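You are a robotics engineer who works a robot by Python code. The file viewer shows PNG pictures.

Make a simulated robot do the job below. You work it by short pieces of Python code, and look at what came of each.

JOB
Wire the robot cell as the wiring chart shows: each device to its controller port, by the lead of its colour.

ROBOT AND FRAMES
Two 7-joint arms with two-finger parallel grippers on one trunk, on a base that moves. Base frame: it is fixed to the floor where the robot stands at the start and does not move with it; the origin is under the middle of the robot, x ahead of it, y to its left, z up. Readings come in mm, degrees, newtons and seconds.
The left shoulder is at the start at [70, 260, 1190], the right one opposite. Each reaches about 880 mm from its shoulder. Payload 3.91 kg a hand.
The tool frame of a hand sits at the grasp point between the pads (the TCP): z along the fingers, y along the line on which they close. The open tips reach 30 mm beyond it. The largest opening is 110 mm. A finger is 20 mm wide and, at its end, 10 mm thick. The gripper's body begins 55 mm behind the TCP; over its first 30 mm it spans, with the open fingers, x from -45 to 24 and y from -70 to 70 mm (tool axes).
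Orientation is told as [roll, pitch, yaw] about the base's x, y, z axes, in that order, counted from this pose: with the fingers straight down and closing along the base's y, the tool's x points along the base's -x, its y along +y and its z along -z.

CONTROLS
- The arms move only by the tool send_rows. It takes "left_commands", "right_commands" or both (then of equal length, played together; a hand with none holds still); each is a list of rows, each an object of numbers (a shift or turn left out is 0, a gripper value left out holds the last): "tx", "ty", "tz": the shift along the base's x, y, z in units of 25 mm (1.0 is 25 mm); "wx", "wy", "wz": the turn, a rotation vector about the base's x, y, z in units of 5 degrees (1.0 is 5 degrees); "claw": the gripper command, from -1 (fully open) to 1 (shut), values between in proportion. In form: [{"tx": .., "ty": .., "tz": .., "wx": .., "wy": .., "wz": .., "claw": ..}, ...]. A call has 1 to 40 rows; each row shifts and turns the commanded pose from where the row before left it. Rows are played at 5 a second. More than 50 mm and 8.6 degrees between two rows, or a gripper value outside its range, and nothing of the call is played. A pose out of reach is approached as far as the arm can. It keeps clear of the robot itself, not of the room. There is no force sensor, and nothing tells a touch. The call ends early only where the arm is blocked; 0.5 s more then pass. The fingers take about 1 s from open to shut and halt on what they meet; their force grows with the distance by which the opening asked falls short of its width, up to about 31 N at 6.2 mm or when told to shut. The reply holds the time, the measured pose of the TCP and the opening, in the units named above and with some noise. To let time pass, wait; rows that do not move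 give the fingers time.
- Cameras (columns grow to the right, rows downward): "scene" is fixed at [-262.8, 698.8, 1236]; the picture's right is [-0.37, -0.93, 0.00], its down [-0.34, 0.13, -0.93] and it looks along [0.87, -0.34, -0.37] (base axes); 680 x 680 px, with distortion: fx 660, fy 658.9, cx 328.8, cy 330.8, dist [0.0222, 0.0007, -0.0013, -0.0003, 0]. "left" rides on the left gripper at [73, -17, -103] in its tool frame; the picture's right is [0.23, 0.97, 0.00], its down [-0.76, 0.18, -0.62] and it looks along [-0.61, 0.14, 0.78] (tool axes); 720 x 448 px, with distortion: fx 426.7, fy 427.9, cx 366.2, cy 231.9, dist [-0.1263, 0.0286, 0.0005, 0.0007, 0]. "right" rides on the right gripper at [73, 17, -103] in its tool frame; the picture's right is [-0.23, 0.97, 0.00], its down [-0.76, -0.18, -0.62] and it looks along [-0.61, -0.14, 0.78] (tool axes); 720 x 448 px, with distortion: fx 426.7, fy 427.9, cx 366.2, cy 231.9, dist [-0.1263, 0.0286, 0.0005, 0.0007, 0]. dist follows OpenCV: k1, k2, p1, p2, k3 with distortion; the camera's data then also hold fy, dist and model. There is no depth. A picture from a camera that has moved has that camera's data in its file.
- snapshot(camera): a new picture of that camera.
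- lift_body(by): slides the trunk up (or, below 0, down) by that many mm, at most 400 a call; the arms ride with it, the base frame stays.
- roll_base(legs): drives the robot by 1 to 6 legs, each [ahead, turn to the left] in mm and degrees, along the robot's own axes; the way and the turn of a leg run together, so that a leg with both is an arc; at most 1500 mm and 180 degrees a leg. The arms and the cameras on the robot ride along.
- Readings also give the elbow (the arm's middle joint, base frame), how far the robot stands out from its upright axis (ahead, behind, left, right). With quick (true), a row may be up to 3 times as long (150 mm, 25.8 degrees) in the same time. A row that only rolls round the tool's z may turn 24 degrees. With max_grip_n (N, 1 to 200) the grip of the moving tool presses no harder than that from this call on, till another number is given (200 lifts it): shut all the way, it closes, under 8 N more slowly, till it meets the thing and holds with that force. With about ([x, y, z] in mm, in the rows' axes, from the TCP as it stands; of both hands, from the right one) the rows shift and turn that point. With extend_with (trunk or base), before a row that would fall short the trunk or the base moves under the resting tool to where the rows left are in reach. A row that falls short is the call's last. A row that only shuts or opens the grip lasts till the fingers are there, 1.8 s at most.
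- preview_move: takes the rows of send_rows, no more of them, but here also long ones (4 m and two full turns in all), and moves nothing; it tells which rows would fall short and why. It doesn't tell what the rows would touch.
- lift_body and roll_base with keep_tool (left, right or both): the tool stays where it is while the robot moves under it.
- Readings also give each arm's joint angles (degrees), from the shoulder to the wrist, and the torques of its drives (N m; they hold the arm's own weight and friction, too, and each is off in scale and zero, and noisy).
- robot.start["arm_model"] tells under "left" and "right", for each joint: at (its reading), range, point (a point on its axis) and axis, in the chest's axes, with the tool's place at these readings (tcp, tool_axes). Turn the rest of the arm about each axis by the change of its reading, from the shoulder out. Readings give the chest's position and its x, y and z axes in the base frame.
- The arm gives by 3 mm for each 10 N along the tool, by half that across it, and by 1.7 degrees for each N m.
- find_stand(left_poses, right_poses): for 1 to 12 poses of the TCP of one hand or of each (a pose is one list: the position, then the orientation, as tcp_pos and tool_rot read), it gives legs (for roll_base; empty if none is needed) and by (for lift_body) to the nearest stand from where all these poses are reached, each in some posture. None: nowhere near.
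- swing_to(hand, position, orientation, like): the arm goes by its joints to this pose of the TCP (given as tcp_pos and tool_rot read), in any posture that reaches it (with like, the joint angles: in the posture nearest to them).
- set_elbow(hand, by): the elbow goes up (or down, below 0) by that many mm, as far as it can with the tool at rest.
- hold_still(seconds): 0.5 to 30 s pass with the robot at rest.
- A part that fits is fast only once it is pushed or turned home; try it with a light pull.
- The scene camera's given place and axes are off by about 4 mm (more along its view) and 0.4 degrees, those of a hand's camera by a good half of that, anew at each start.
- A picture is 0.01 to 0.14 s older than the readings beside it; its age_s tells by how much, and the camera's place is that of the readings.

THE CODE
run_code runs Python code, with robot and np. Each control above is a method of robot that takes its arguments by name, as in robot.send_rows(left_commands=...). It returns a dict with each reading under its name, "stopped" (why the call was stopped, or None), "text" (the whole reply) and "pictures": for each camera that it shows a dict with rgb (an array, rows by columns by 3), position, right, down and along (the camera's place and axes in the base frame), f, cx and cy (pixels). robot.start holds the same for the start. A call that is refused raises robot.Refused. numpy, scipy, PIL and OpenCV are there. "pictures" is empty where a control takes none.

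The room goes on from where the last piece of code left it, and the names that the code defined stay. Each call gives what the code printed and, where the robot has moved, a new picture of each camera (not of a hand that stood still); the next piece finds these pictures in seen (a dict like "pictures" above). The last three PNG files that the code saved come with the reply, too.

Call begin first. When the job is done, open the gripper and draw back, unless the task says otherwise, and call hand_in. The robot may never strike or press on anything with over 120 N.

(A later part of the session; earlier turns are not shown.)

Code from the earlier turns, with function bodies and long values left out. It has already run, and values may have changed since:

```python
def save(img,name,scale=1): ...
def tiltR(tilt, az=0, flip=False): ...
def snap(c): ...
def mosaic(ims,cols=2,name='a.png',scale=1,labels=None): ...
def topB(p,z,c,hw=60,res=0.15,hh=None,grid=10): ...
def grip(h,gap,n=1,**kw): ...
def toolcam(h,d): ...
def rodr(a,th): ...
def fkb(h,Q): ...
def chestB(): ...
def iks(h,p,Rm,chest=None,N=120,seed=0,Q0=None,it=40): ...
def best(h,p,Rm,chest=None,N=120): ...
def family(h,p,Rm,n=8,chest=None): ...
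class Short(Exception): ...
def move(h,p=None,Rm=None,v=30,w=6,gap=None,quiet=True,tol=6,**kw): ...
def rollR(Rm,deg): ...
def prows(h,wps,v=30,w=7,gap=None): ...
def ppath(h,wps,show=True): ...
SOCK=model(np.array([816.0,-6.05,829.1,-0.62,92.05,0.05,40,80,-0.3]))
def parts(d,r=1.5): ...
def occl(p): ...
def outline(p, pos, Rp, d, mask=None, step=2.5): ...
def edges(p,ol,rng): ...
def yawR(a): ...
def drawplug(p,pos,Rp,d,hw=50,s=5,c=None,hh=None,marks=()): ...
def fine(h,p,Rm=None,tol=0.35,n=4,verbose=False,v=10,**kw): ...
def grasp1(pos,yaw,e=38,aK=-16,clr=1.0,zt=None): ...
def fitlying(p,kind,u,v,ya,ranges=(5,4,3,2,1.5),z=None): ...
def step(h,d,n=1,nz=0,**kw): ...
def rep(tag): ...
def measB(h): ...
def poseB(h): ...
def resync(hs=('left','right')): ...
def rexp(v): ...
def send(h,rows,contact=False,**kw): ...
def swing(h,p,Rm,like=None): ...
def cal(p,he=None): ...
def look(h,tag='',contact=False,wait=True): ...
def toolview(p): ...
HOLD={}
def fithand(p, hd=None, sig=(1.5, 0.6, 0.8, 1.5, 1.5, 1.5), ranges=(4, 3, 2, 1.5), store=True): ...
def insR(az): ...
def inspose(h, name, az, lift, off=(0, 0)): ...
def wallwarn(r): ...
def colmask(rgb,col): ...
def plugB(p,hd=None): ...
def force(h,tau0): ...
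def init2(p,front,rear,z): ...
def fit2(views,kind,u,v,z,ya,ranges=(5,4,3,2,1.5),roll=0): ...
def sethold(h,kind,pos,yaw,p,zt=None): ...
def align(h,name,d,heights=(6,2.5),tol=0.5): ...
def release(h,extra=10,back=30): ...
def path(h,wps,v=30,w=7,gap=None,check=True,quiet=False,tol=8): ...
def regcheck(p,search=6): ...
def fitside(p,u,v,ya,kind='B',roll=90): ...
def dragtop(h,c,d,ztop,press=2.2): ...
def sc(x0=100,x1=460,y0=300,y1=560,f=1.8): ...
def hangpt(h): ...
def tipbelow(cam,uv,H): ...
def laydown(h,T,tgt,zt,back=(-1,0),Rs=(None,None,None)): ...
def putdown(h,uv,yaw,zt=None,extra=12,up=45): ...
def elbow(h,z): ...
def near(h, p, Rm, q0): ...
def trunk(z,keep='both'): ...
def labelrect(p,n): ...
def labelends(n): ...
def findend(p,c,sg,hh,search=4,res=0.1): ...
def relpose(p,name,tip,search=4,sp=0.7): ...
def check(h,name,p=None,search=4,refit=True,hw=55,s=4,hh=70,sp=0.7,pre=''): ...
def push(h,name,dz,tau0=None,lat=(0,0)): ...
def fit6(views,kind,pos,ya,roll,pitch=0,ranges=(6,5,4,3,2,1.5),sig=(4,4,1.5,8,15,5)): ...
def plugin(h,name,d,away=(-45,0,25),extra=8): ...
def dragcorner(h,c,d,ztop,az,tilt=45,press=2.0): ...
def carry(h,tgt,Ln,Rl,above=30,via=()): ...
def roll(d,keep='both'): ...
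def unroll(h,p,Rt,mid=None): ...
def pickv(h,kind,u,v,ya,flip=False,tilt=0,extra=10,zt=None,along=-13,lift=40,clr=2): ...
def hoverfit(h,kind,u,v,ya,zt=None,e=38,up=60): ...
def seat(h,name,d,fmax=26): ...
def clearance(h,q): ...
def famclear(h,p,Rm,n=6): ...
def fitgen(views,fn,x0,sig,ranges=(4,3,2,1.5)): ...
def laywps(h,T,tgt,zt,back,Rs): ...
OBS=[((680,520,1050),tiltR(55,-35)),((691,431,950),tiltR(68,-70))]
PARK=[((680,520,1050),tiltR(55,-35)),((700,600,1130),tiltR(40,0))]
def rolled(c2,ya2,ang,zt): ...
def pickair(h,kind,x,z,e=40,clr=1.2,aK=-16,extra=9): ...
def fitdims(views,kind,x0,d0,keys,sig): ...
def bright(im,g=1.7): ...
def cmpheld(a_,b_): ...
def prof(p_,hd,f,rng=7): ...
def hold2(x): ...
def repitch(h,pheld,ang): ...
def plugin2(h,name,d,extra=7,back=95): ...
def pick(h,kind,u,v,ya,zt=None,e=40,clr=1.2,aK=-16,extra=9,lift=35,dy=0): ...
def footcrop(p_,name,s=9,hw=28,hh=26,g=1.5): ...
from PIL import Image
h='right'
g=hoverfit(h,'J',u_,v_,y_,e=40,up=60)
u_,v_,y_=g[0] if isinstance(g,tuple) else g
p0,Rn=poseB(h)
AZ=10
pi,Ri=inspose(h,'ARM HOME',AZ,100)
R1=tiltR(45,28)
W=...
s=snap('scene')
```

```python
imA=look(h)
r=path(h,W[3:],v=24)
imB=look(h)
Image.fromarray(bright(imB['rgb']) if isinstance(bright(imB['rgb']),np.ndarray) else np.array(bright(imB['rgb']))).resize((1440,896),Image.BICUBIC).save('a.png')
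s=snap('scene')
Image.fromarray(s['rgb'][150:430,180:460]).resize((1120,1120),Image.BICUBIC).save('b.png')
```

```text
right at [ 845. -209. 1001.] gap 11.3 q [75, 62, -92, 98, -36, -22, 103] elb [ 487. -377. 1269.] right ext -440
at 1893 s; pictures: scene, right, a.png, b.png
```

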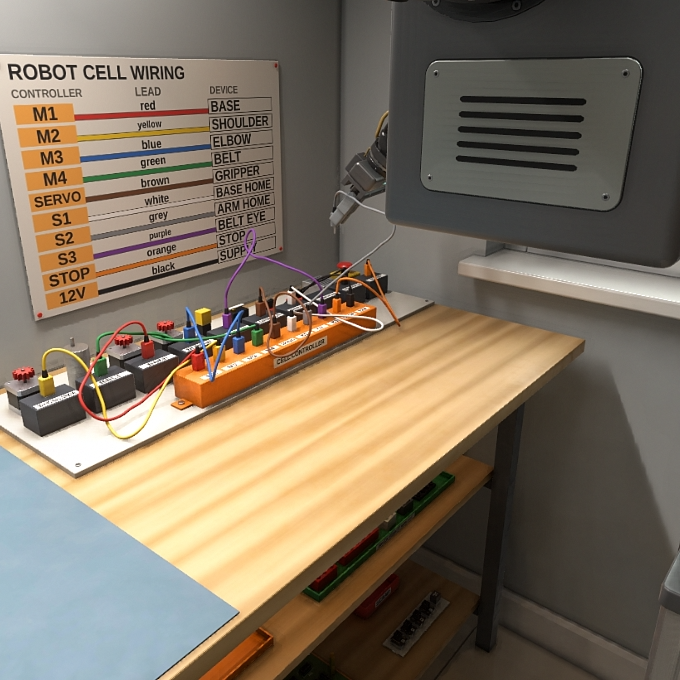

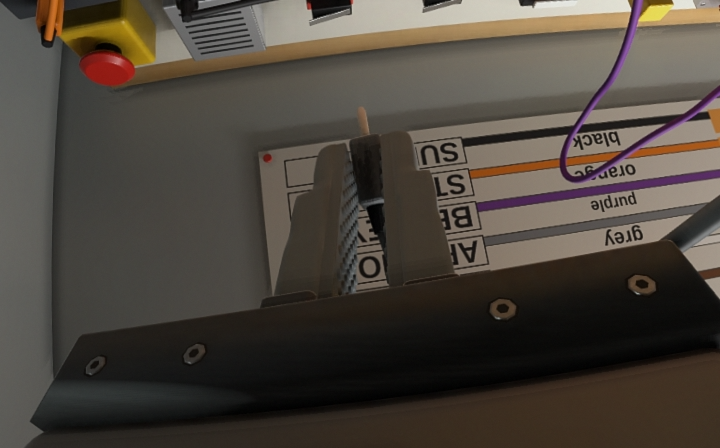

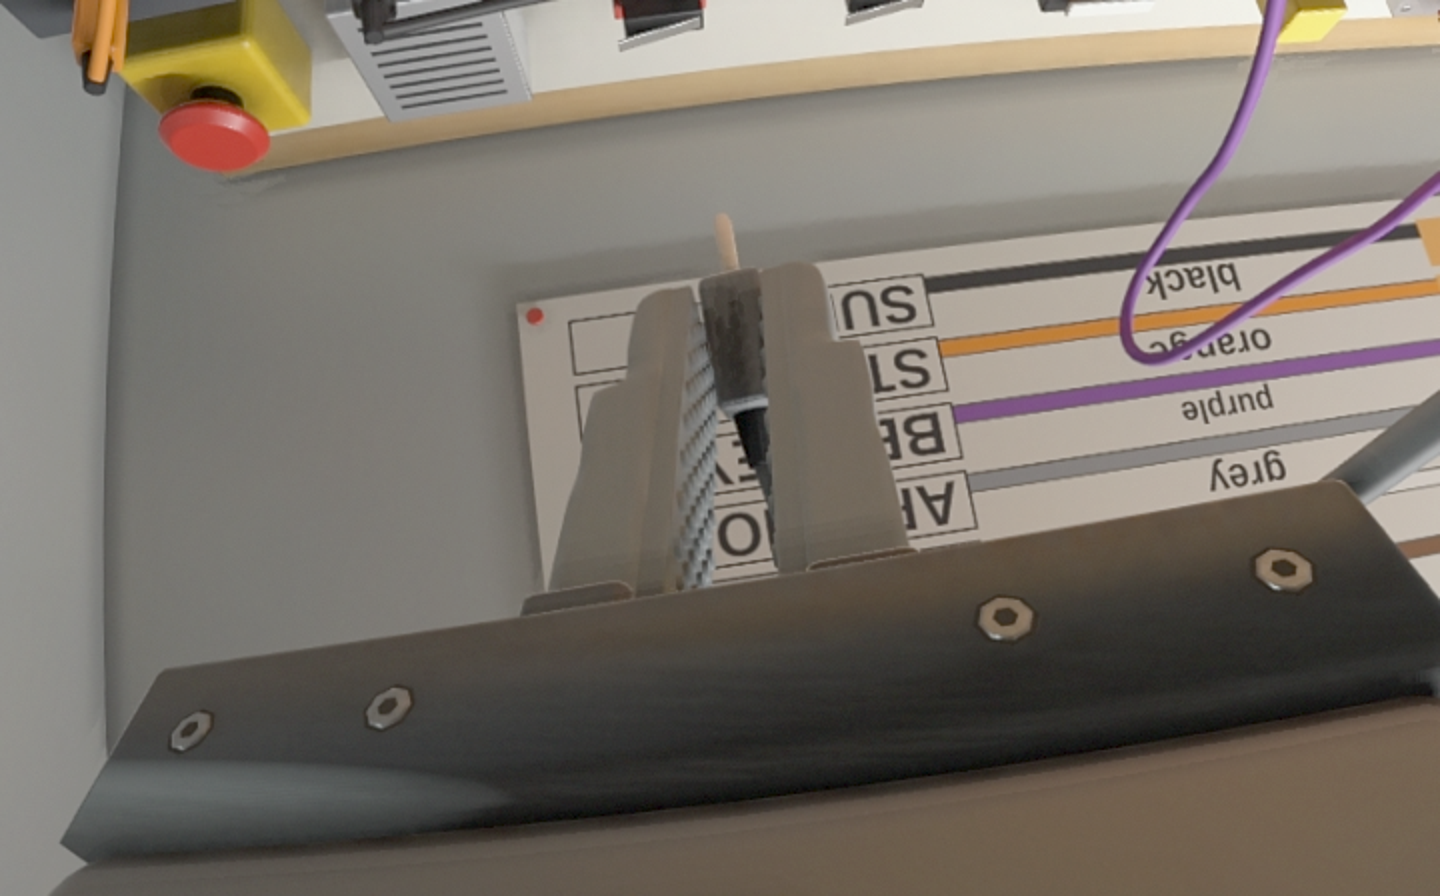

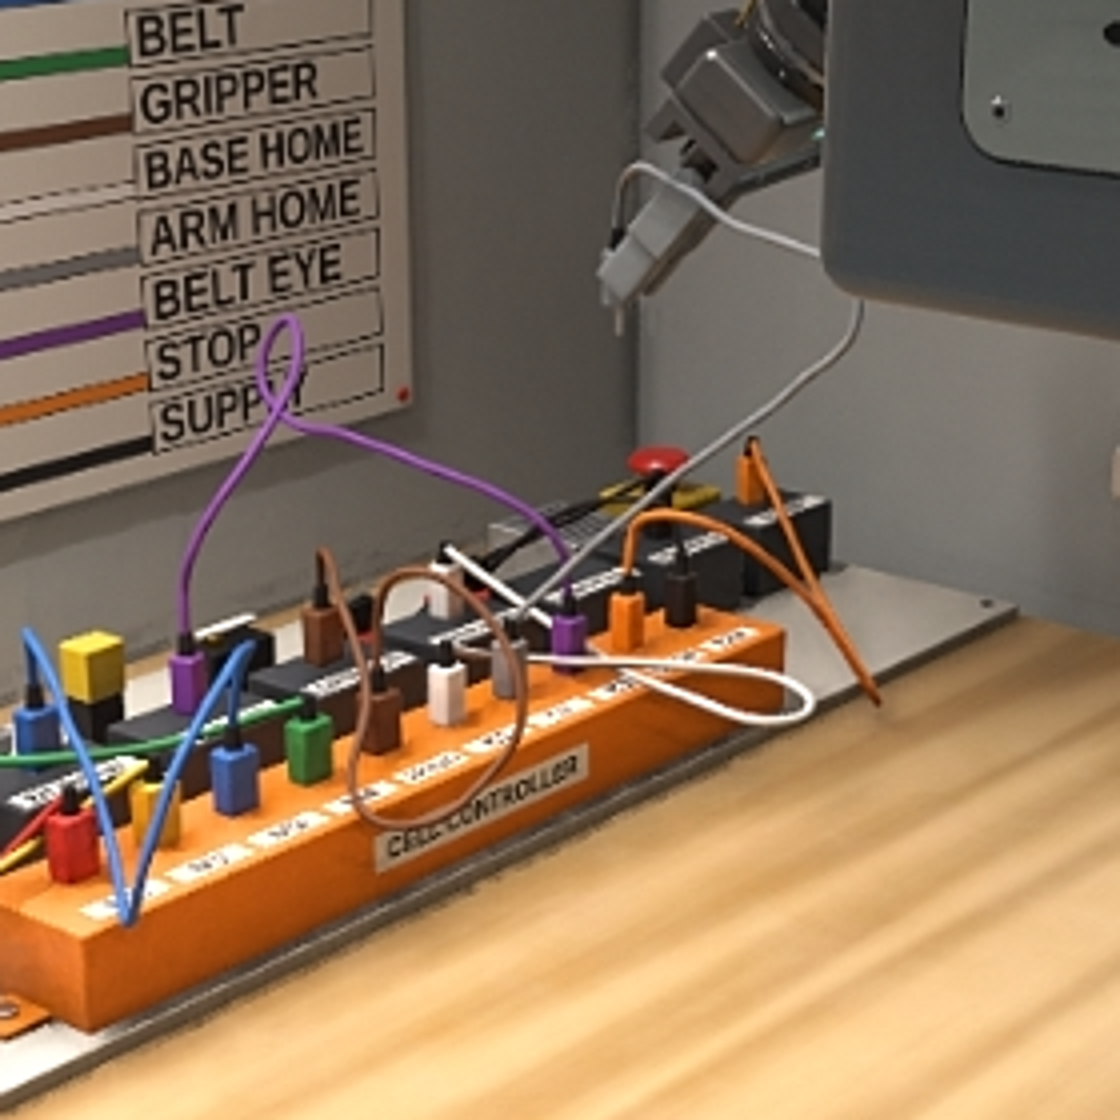

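```python
pi,Ri=inspose(h,'ARM HOME',AZ,55)
r=path(h,[(pi+[-10,0,15],Ri,20),(pi,Ri,10)])
imB=look(h)
Image.fromarray(np.array(bright(imB['rgb']))).resize((1440,896),Image.BICUBIC).save('a.png')
s=snap('scene')
Image.fromarray(s['rgb'][190:370,250:430]).resize((1080,1080),Image.BICUBIC).save('b.png')
```

```text
right at [ 884. -210.  930.] gap 11.3 q [69, 53, -95, 82, -26, -17, 96] elb [ 524. -340. 1231.] right ext -406
at 1895 s; pictures: scene, right, a.png, b.png
```

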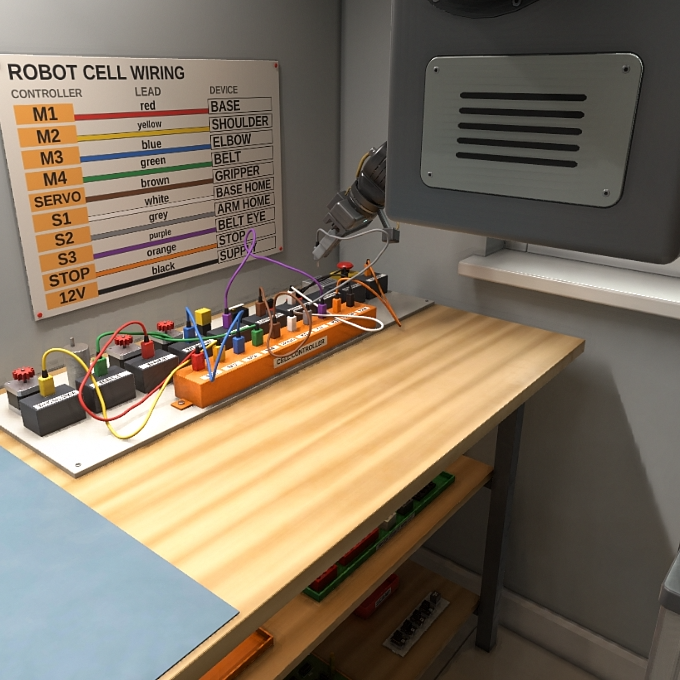

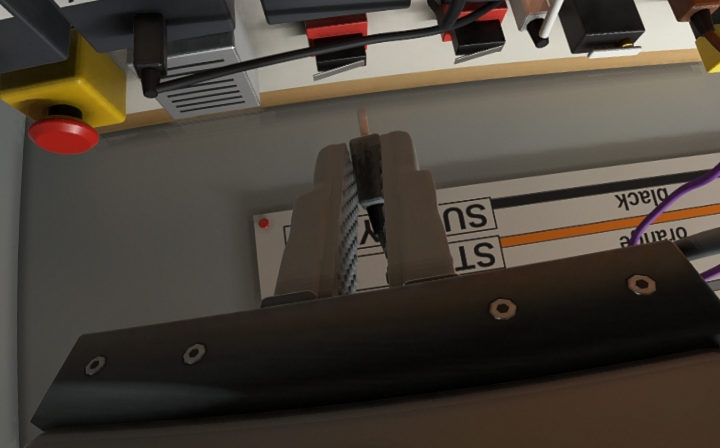

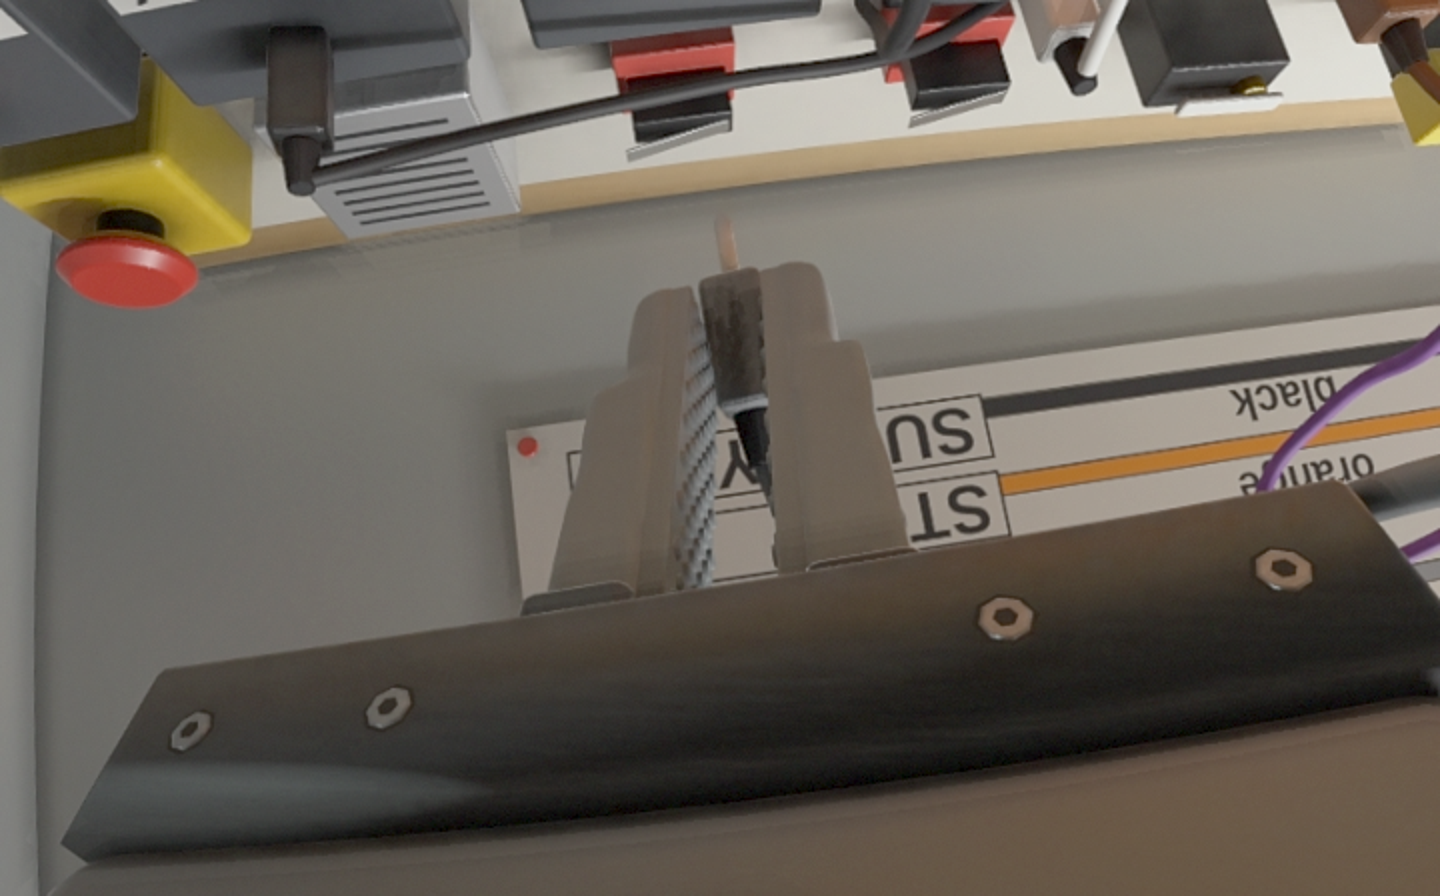

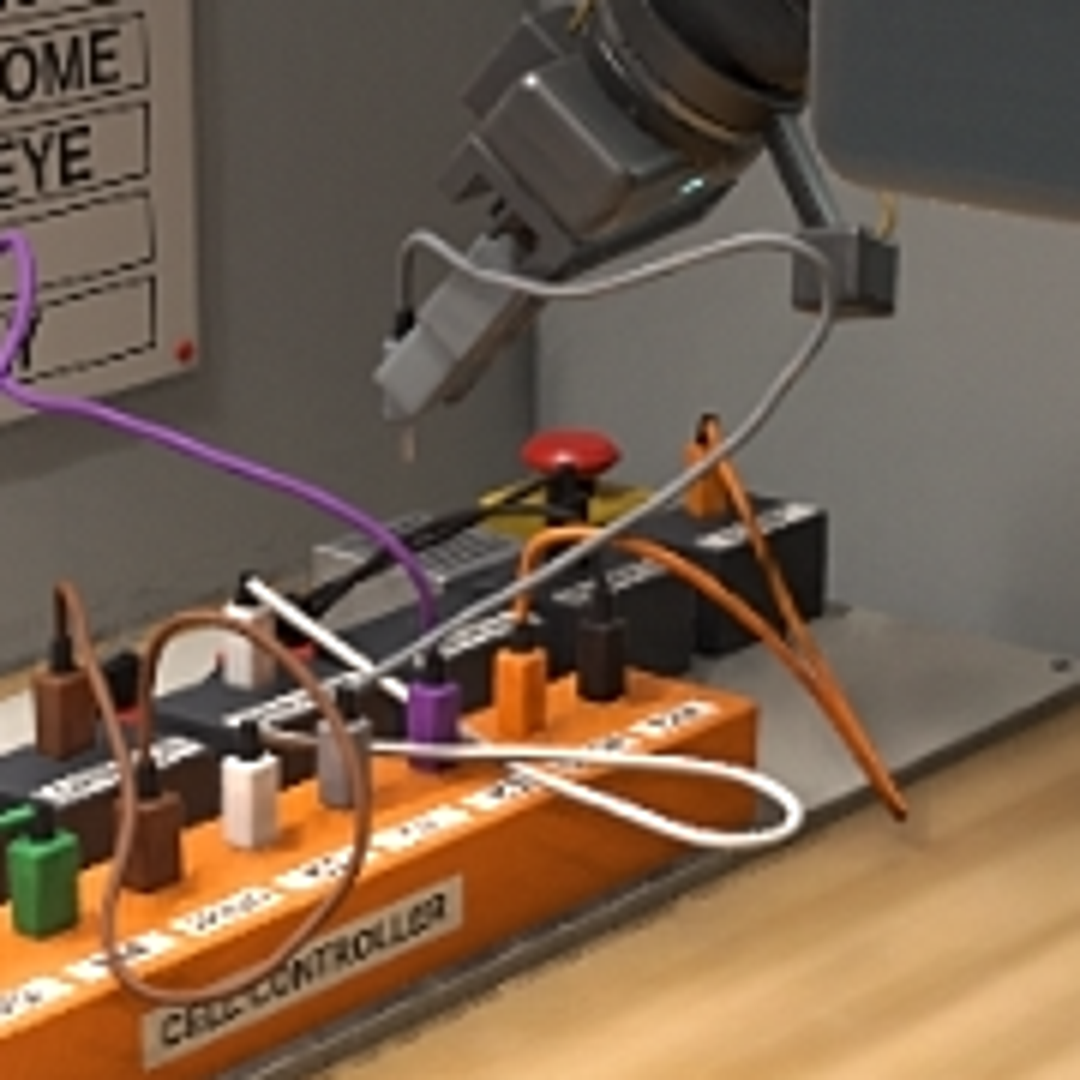

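```python
ims=[]
for z in (845,855,865):
    for p_ in (imA,imB):
        ims.append(np.array(bright(np.array(topB(p_,z,(900,-190),hw=70,res=0.3)))))
mosaic(ims,cols=2,name='a.png')
```

```text
at 1895 s; pictures: a.png
```

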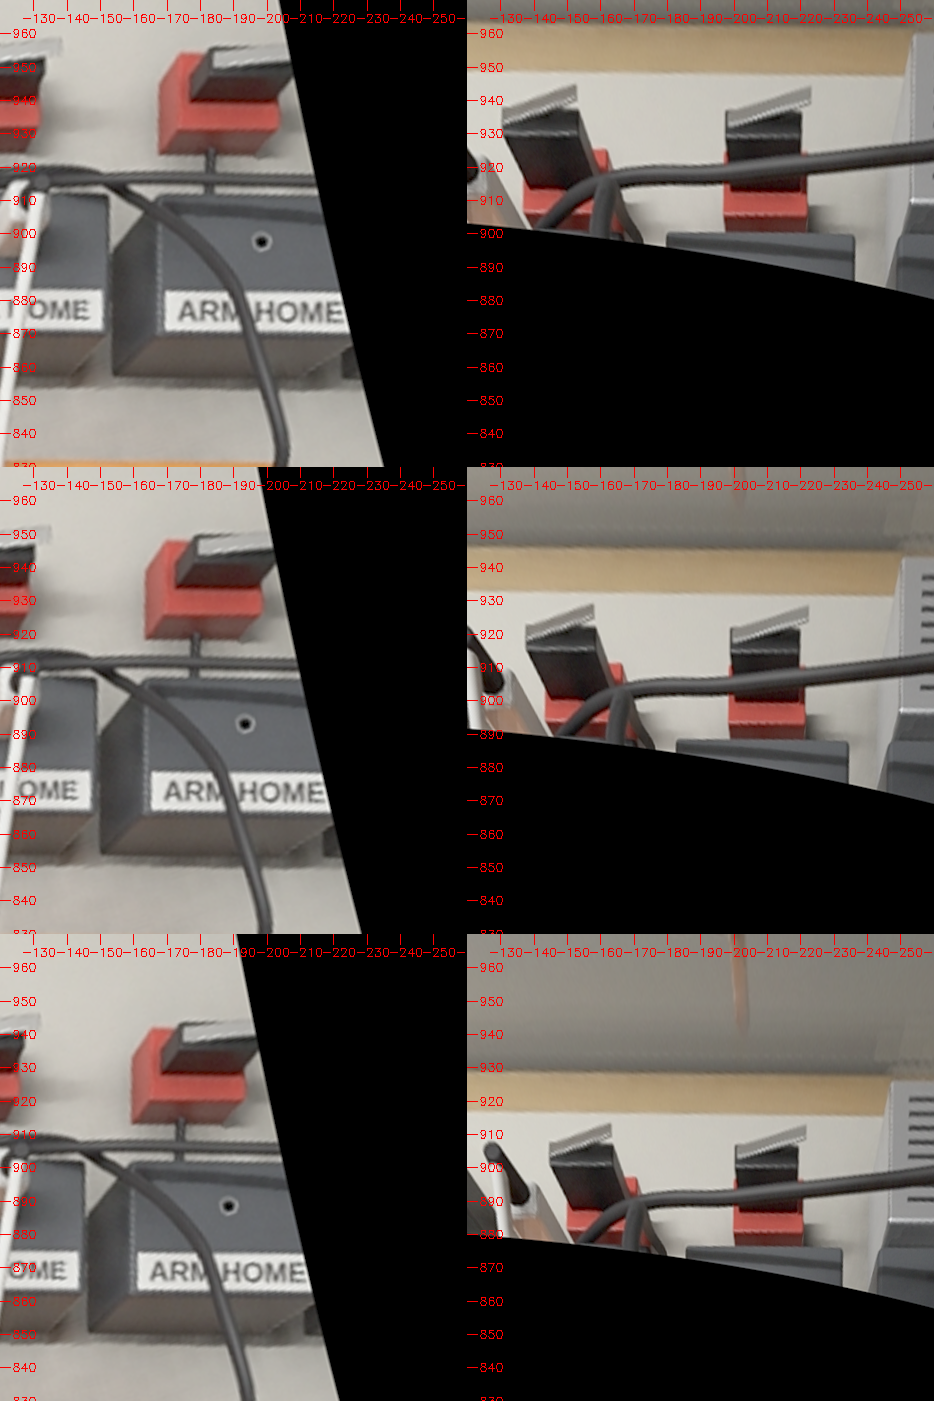

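```python
p7,Ri=inspose(h,'ARM HOME',AZ,7)
r=path(h,[(pi+[-6,0,-15],Ri,8),(p7+[-6,0,0],Ri,7),(p7,Ri,4)])
d,ok,im,p=check(h,'ARM HOME')
print(d,ok)
save(im,'a.png')
s=snap('scene')
Image.fromarray(s['rgb'][190:370,250:430]).resize((1080,1080),Image.BICUBIC).save('b.png')
```

```text
right at [ 885. -210.  882.] gap 11.3 q [63, 50, -95, 75, -21, -15, 93] elb [ 530. -327. 1206.] right ext -390 
ARM HOME id528 TIP [-0.12  0.76  6.99] corr [-0.3  0.2  0.2] socks 1* labs 5 rms 2.1 slip [ 0.1 -0. ]
[-0.12  0.76  6.99] True
at 1898 s; pictures: scene, right, a.png, b.png
```

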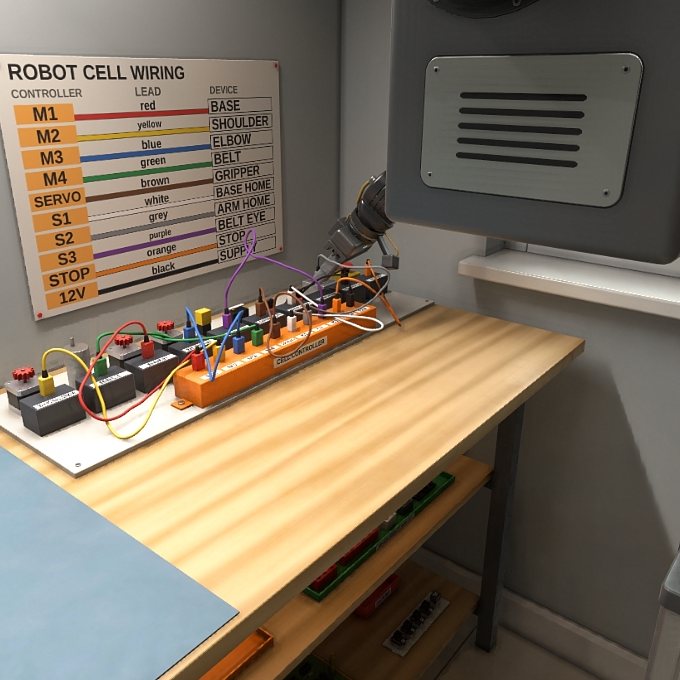

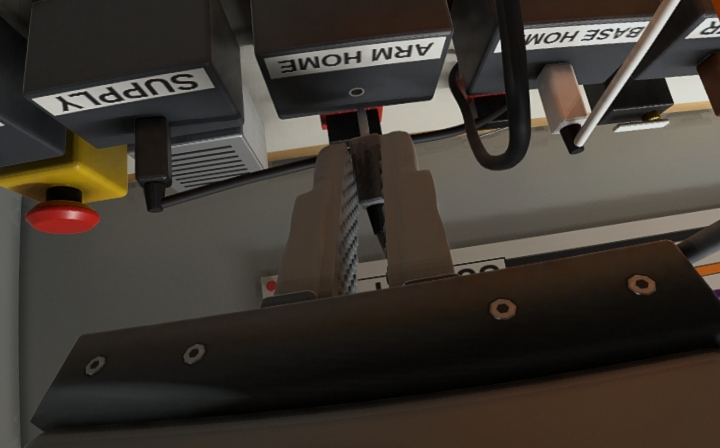

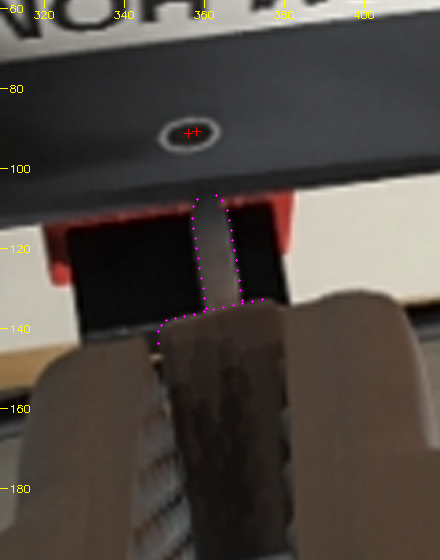

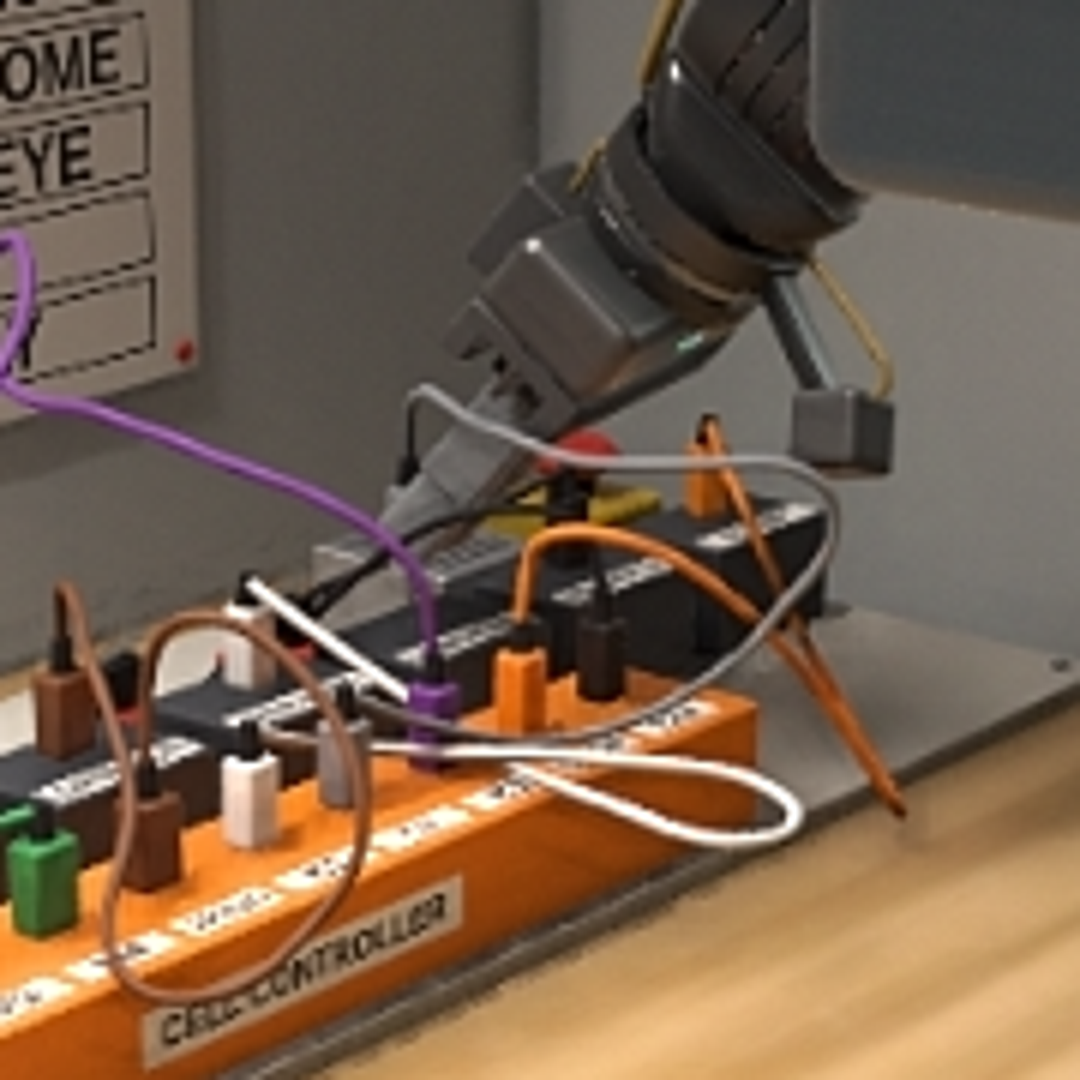

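```python
res=plugin2(h,'ARM HOME',d)
s=snap('scene')
Image.fromarray(s['rgb'][190:370,250:430]).resize((1080,1080),Image.BICUBIC).save('b.png')
```

```text
ARM HOME id529 TIP [-0.2   0.81  6.48] corr [-0.1  0.2  0.1] socks 1* labs 5 rms 1.5 slip [ 0.1 -0. ]
ARM HOME id530 TIP [0.67 0.12 2.46] corr [0.1 0.8 0.6] socks 0 labs 5 rms 0.8 slip [ 0.1 -0. ]
ARM HOME id531 TIP [ 0.04 -0.63  2.19] corr [0.  0.5 0.6] socks 0 labs 5 rms 0.7 slip [ 0.1 -0.1]
ARM HOME id532 TIP [-0.27  0.01  2.59] corr [-0.4  0.4  0.3] socks 0 labs 5 rms 0.9 slip [ 0.  -0.1]
  lag [-1.   1.7  2.1] F [0. 0. 3.] ARM HOME id533 TIP [-0.18  0.25 -0.88] corr [ 0.6 -0.3  0.7] socks 0 labs 5 rms 0.3 slip [ 0.1 -0. ]
  lag [-1.2  2.3  1.7] F [-4.  0.  4.] ARM HOME id534 TIP [-0.91  0.05 -4.09] corr [ 0.3 -1.2 -0.1] socks 0 labs 5 rms 0.2 slip [ 0.1 -0. ]
  lag [-1.6  1.9  2.5] F [-3.  1.  4.] ARM HOME id535 TIP [-0.76 -0.03 -7.56] corr [ 0.7 -0.8  0.1] socks 0 labs 5 rms 0.2 slip [ 0.2 -0.1]
  lag [-1.8  1.6  5.7] F [-5.  0.  8.] ARM HOME id536 TIP [-0.69 -0.04 -8.47] corr [ 0.8 -0.6 -1.1] socks 0 labs 5 rms 0.2 slip [ 0.2 -0.1]
  lag [-1.6  1.6  6.8] F [-4. -0. 11.] ARM HOME id537 TIP [-0.6  -0.07 -9.57] corr [ 0.6 -0.6 -0.4] socks 0 labs 5 rms 0.3 slip [ 0.3 -0.1]
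  lag [-0.8  1.2  5.8] F [-4.  0.  9.] ARM HOME id538 TIP [ -0.65  -0.07 -13.58] corr [-0.2 -0.2 -0.3] socks 0 labs 4 rms 0.2 slip [ 0.2 -0.2]
  lag [-1.3  1.5  8.4] F [-4. -0. 12.] ARM HOME id539 TIP [ -0.59  -0.04 -13.6 ] corr [ 0.1 -0.5 -0.5] socks 0 labs 4 rms 0.4 slip [ 0.2 -0.2]
  lag [-0.9  1.1 -0.3] F [-2.  1. -5.] ARM HOME id540 TIP [ -0.66  -0.16 -13.57] corr [ 0.6 -0.2 -0.8] socks 0 labs 5 rms 0.4 slip [ 0.2 -0.1]
SEATED ARM HOME home -13.6 on pull -13.57
at 1918 s; pictures: scene, right, a.png, b.png
```

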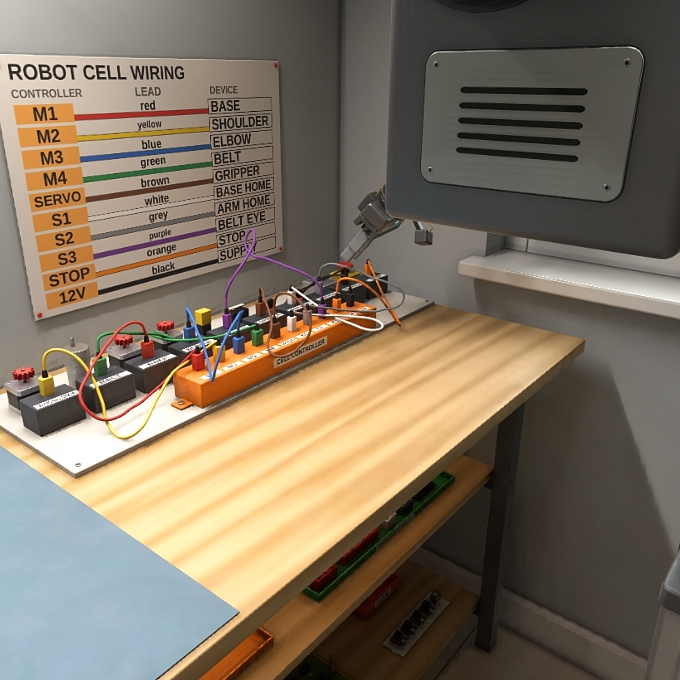

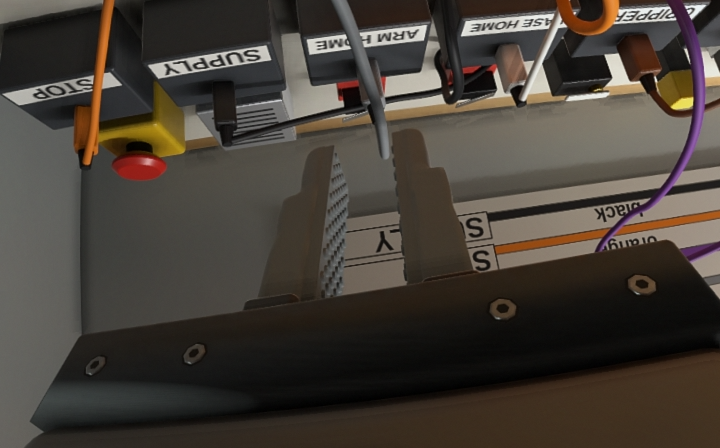

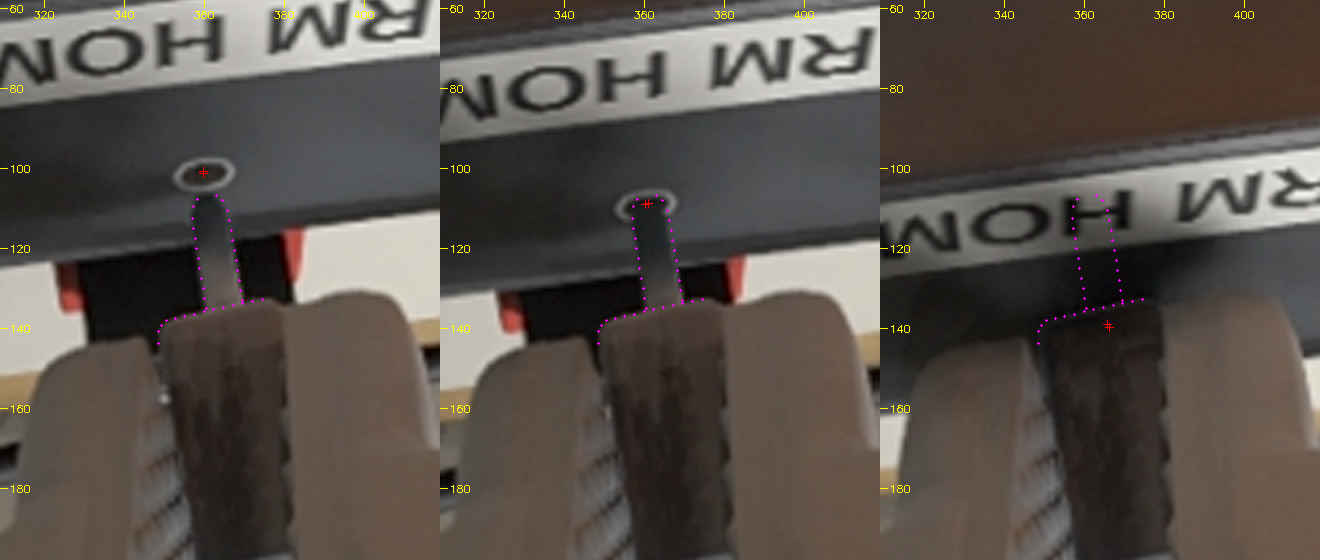

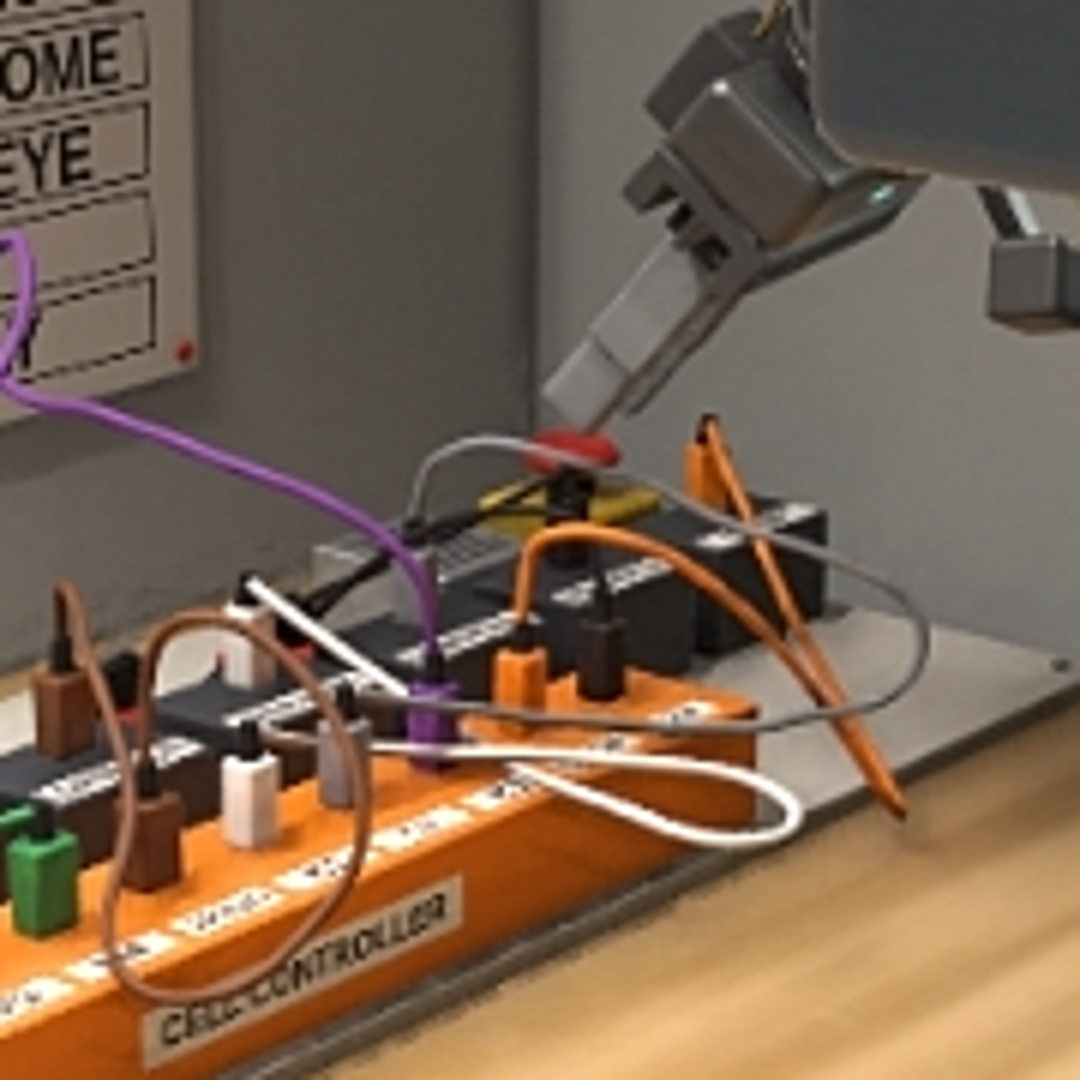

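```python
p0,Rn=poseB(h)
print(p0)
Rv=tiltR(35,10,True)
W=[(p0+[-20,0,25],Rn),((770,-200,950),Rv)]
ppath(h,W)
ppath(h,W+[((745,-60,950),Rv),((745,80,955),tiltR(35,20,True)),((745,200,955),tiltR(35,25,True)),((760,320,955),tiltR(35,25,True))])
print(OBS,PARK)
```

```text
[ 825.13 -221.77  933.56]
4 every row is in reach
23 every row is in reach
[((680, 520, 1050), array([[ 0.47, -0.57,  0.67],
       [-0.33, -0.82, -0.47],
       [ 0.82,  0.  , -0.57]])), ((691, 431, 950), array([[ 0.13, -0.94,  0.32],
       [-0.35, -0.34, -0.87],
       [ 0.93, -0.  , -0.37]]))] [((680, 520, 1050), array([[ 0.47, -0.57,  0.67],
       [-0.33, -0.82, -0.47],
       [ 0.82,  0.  , -0.57]])), ((700, 600, 1130), array([[ 0.77,  0.  ,  0.64],
       [ 0.  , -1.  ,  0.  ],
       [ 0.64,  0.  , -0.77]]))]
at 1918 s; pictures: scene
```

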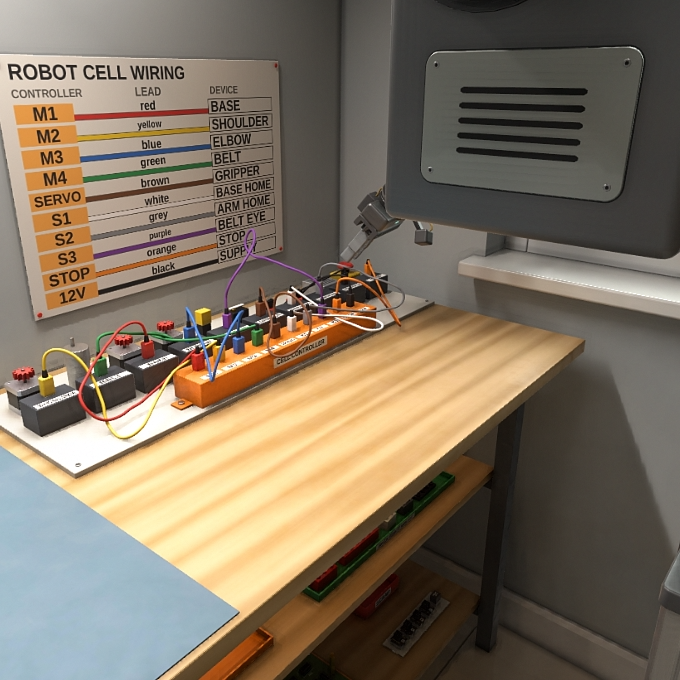

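```python
Rv=tiltR(30,10,True)
path(h,[(p0+[-20,0,25],Rn),((770,-220,955),Rv)],v=20)
grip(h,100)
V=[look(h)]
for pos,az in (((755,-100,955),12),((750,20,960),15)):
    path(h,[(pos,tiltR(30,az,True))],v=25)
    V.append(look(h))
for i,p_ in enumerate(V):
    Image.fromarray(np.array(bright(p_['rgb'],1.3))[::-1,::-1]).resize((1440,896),Image.BICUBIC).save('v%d.png'%i)
```

```text
right at [ 770. -220.  955.] gap 19.1 q [71, 66, -93, 104, -42, -24, 106] elb [ 465. -386. 1265.] right ext -453 NEAR WALL
right at [ 755. -100.  955.] gap 99.8 q [73, 54, -96, 114, -50, -36, 124] elb [ 531. -341. 1249.] right ext -408 
right at [750.  20. 960.] gap 99.8 q [75, 36, -96, 115, -63, -43, 143] elb [ 611. -252. 1239.] right ext -314
at 1925 s; pictures: scene, right, v0.png, v1.png, v2.png
```

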